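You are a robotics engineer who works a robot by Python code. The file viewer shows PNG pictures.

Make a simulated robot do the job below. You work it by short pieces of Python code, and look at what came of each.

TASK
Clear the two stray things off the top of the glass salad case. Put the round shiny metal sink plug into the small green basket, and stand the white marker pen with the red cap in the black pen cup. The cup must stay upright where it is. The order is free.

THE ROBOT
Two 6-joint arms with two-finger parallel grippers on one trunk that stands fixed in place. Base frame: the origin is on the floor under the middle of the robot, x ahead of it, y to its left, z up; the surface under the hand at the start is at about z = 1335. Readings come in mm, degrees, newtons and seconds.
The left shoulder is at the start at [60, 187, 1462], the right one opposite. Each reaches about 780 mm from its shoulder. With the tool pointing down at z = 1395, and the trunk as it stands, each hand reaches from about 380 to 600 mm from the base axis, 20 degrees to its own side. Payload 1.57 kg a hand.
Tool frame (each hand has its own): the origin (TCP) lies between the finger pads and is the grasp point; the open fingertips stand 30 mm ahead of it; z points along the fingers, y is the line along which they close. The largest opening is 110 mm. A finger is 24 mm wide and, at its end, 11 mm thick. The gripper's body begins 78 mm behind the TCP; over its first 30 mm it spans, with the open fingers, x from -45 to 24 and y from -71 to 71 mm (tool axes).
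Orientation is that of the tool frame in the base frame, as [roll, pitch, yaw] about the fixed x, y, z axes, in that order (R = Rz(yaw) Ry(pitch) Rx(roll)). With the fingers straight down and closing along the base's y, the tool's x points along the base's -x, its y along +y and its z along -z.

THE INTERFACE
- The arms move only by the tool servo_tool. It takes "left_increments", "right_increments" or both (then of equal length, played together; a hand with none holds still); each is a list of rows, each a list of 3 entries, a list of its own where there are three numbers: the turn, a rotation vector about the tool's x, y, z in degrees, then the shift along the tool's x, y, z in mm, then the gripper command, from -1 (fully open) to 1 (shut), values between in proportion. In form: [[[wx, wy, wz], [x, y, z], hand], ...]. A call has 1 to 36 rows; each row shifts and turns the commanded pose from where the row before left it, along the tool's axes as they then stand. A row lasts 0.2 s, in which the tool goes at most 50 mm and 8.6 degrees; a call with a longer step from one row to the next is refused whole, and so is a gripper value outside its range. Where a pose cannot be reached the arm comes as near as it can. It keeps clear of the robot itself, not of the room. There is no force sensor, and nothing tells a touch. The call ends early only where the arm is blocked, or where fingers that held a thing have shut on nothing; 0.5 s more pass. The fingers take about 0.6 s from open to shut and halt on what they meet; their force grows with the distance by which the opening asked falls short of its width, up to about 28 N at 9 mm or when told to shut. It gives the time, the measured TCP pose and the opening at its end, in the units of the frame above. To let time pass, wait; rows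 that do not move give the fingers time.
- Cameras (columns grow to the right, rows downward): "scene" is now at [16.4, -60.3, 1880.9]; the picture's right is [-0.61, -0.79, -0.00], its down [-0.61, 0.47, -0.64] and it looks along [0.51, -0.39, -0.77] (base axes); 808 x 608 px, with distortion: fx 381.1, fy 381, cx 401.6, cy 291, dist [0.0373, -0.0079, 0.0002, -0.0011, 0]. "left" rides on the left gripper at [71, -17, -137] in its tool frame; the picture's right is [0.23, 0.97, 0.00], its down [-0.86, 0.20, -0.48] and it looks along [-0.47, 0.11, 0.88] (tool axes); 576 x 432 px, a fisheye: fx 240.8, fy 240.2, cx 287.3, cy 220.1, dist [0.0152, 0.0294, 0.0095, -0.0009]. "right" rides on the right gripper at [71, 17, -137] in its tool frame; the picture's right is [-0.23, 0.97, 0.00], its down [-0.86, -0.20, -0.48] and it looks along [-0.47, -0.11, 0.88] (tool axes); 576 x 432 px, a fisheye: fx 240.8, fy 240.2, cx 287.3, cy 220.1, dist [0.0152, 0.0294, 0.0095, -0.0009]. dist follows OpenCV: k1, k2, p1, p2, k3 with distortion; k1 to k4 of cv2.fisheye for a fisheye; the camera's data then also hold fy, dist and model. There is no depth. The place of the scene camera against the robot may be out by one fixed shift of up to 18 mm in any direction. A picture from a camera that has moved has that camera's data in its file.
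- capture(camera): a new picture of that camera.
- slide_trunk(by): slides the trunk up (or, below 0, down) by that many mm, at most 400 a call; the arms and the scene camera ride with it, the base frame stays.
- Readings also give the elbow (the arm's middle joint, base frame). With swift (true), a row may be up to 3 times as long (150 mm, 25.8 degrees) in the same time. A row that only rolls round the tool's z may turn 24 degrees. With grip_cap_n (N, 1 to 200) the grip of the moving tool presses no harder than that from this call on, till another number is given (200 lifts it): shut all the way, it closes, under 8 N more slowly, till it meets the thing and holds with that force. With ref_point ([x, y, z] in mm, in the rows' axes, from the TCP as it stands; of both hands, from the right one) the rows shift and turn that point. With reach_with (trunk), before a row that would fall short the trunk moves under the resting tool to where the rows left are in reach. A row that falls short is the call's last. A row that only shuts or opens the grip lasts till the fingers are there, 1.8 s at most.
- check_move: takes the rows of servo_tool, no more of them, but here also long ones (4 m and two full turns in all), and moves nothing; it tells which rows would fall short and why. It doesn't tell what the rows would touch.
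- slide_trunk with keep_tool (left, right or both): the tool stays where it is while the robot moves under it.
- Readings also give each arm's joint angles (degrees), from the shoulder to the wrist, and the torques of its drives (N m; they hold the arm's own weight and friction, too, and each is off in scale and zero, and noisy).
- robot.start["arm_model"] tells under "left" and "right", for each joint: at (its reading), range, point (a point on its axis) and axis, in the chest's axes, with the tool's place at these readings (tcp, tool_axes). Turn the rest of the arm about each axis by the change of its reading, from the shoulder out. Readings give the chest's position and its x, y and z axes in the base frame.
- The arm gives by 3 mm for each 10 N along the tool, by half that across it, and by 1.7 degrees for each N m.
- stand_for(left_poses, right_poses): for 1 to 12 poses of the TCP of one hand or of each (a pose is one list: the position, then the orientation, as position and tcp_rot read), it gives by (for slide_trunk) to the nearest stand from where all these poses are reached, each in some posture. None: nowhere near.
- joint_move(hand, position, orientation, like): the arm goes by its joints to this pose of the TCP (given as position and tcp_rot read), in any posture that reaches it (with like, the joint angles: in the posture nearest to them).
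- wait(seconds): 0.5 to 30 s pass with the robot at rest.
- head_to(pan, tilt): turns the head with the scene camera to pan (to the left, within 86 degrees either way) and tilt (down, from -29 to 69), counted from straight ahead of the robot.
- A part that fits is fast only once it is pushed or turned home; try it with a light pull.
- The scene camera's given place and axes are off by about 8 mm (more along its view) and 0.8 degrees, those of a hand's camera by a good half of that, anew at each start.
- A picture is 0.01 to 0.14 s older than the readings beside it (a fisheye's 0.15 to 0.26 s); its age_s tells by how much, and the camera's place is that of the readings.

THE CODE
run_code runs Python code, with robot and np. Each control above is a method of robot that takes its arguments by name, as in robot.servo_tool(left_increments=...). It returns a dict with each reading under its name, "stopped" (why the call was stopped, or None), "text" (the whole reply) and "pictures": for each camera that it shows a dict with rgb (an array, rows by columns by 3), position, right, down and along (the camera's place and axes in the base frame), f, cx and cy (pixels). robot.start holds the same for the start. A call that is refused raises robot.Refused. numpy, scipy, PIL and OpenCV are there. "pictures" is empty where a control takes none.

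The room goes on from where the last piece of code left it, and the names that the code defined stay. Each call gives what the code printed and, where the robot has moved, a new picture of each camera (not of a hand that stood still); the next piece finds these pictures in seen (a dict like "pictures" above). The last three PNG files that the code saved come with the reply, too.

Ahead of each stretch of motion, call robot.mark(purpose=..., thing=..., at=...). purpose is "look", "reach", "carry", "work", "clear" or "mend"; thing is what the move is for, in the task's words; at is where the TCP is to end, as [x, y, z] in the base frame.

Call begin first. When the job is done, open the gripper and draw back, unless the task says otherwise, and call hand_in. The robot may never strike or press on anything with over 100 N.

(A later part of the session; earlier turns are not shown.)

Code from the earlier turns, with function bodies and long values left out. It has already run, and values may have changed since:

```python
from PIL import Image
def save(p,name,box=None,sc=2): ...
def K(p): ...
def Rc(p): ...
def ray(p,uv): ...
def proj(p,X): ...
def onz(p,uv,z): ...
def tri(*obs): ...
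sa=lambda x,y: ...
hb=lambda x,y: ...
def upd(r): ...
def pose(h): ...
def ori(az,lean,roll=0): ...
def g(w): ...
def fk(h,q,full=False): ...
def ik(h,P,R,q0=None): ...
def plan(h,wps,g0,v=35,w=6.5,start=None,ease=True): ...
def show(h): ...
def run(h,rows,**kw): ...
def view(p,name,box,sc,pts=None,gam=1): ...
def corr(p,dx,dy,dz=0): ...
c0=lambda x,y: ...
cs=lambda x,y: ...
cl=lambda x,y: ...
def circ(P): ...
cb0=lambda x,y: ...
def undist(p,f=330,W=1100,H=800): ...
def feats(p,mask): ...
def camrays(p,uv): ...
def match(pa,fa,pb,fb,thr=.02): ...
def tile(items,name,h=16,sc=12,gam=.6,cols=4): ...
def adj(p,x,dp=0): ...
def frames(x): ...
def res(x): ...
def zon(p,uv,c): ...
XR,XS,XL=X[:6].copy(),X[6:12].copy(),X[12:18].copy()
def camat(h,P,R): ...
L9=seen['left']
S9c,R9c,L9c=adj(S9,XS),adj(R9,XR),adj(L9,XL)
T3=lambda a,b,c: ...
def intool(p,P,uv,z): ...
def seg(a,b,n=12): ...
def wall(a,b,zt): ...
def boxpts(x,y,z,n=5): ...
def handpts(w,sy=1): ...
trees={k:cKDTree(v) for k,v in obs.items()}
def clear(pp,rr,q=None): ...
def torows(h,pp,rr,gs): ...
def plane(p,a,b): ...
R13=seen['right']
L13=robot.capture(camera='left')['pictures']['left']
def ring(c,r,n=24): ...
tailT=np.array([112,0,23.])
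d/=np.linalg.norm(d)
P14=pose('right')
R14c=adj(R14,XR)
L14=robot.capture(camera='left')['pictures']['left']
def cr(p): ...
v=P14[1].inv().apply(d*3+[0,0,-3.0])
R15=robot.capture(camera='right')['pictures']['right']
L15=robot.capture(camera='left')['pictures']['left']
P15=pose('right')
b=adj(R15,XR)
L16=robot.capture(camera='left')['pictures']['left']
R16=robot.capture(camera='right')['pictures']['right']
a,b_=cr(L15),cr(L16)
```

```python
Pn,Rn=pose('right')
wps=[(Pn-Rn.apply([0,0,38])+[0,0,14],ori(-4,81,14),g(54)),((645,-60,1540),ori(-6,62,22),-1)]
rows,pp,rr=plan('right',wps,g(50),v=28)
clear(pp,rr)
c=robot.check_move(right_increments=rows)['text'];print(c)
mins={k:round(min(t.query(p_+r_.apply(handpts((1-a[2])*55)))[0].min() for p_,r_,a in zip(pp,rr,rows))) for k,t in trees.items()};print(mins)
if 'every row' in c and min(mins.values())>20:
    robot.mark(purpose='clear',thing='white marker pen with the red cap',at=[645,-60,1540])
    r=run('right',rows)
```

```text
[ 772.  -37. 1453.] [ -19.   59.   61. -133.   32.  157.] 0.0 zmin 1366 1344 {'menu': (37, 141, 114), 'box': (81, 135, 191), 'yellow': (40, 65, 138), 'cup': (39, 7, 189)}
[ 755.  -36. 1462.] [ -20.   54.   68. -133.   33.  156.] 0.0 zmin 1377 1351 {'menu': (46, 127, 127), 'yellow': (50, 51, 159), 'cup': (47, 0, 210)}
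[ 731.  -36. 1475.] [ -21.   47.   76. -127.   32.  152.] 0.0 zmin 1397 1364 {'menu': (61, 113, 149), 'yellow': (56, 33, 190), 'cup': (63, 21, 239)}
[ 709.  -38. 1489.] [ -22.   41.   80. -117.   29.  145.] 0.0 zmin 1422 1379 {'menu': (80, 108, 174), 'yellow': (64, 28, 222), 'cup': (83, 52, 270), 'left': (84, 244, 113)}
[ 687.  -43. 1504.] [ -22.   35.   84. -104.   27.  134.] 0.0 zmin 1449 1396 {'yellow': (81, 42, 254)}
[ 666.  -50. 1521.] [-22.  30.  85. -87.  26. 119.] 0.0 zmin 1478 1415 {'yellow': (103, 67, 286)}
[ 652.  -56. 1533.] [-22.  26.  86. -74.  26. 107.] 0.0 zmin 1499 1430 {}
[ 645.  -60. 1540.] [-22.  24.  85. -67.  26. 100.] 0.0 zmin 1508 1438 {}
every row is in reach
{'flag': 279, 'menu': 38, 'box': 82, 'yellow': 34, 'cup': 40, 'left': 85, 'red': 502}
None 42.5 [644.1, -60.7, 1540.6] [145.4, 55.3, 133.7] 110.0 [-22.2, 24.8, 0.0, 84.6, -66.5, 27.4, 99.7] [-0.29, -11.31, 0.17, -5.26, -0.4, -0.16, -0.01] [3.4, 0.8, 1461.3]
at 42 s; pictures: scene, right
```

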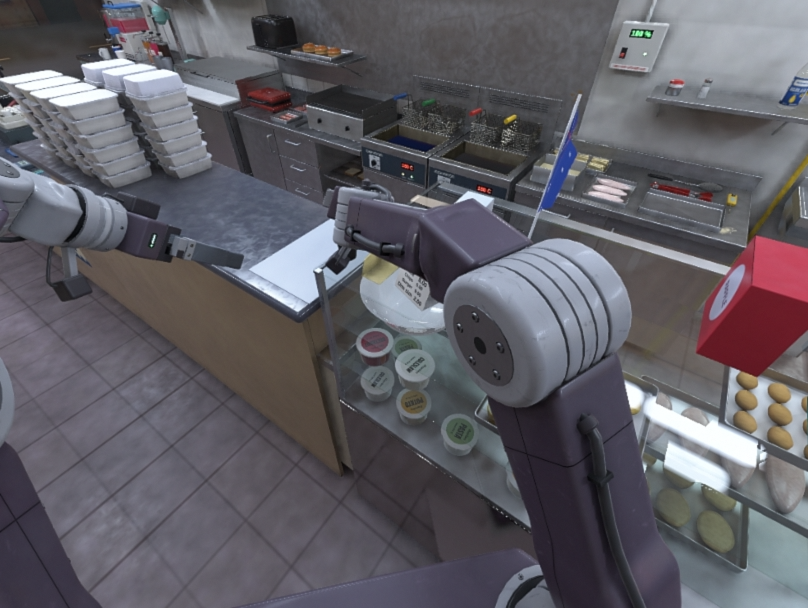

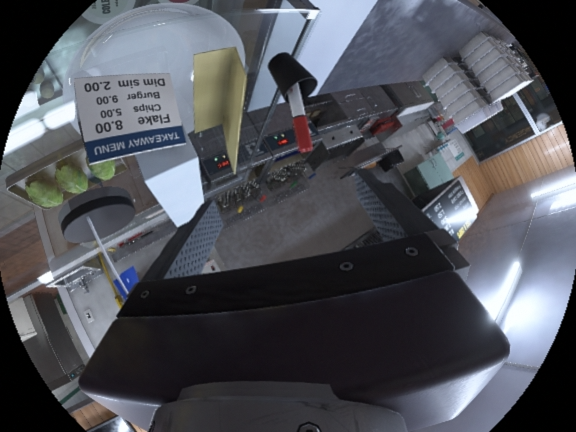

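```python
L17=robot.capture(camera='left')['pictures']['left']
def cr2(p): return np.array(Image.fromarray((255*(p['rgb']/255.)**.7).astype(np.uint8)).crop((0,95,290,245)).resize((1160,600),Image.BICUBIC))
Image.fromarray(np.vstack([cr2(L9),cr2(L17)])).save('a.png')
view(R9c,'b.png',(160,110,370,270),5,ring((198,-729,1339),34.5))
```

```text
at 42 s; pictures: a.png, b.png
```

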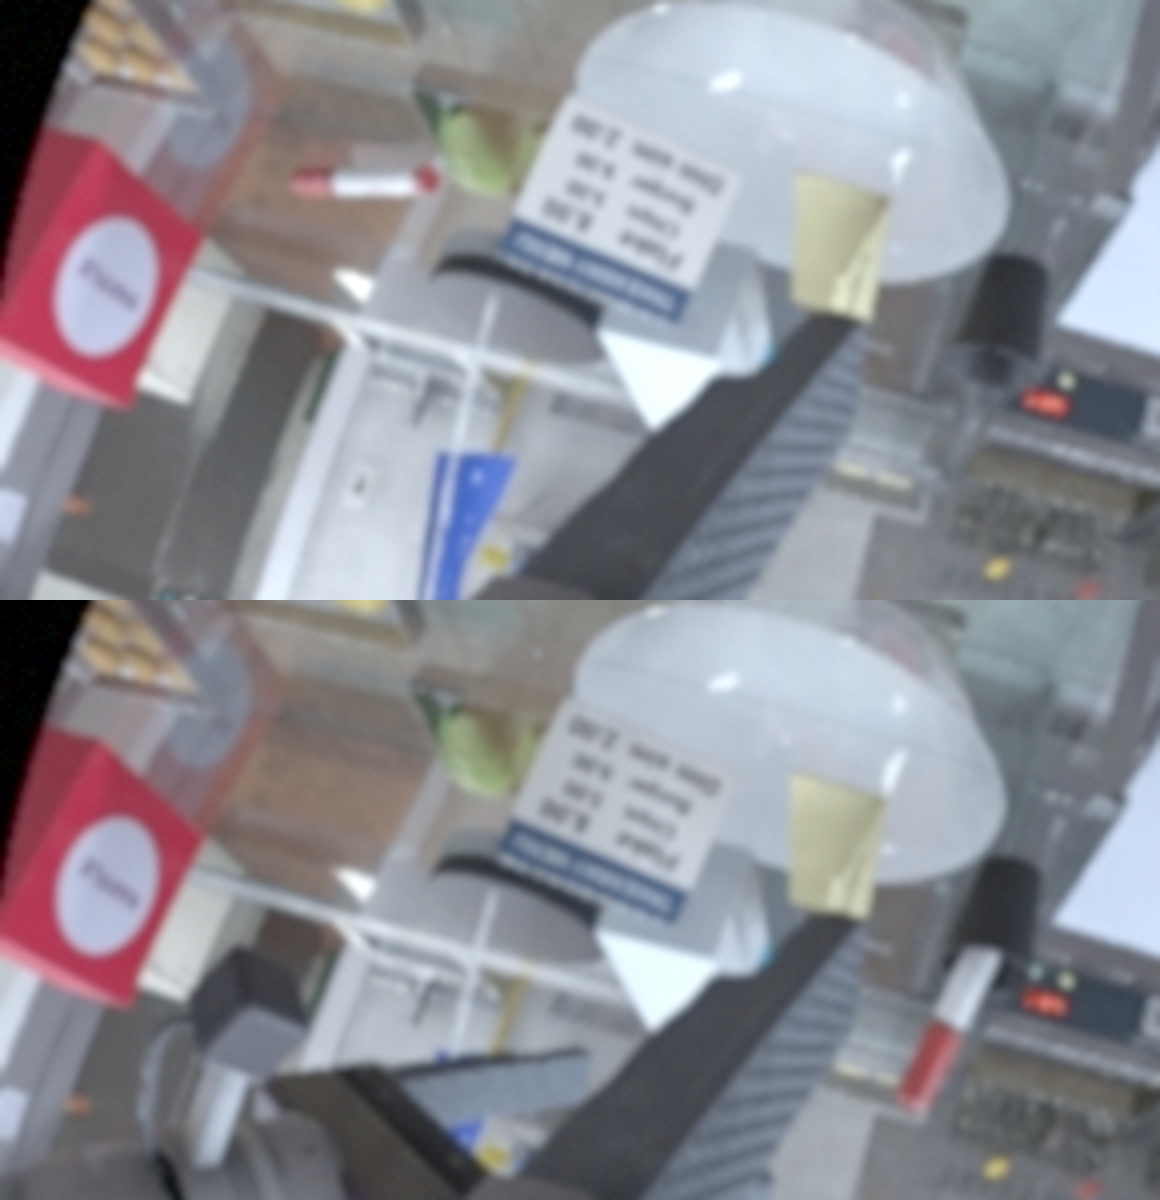

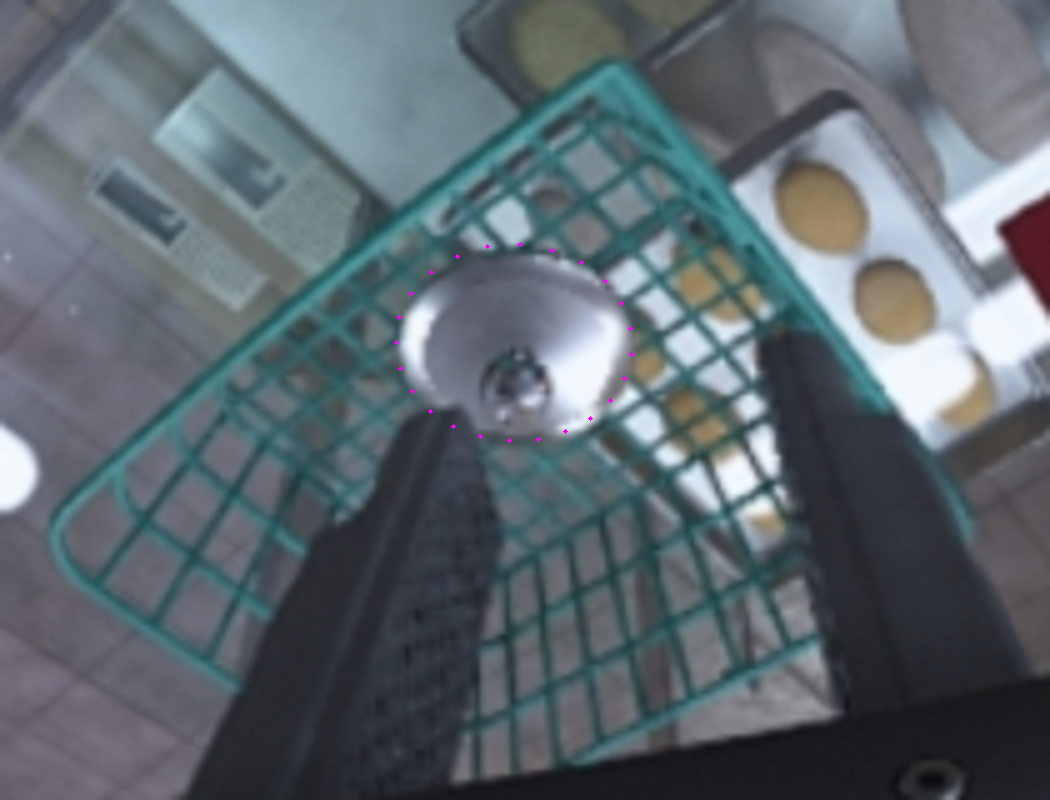

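Request:
hand_in()

```text
Handed in.
```

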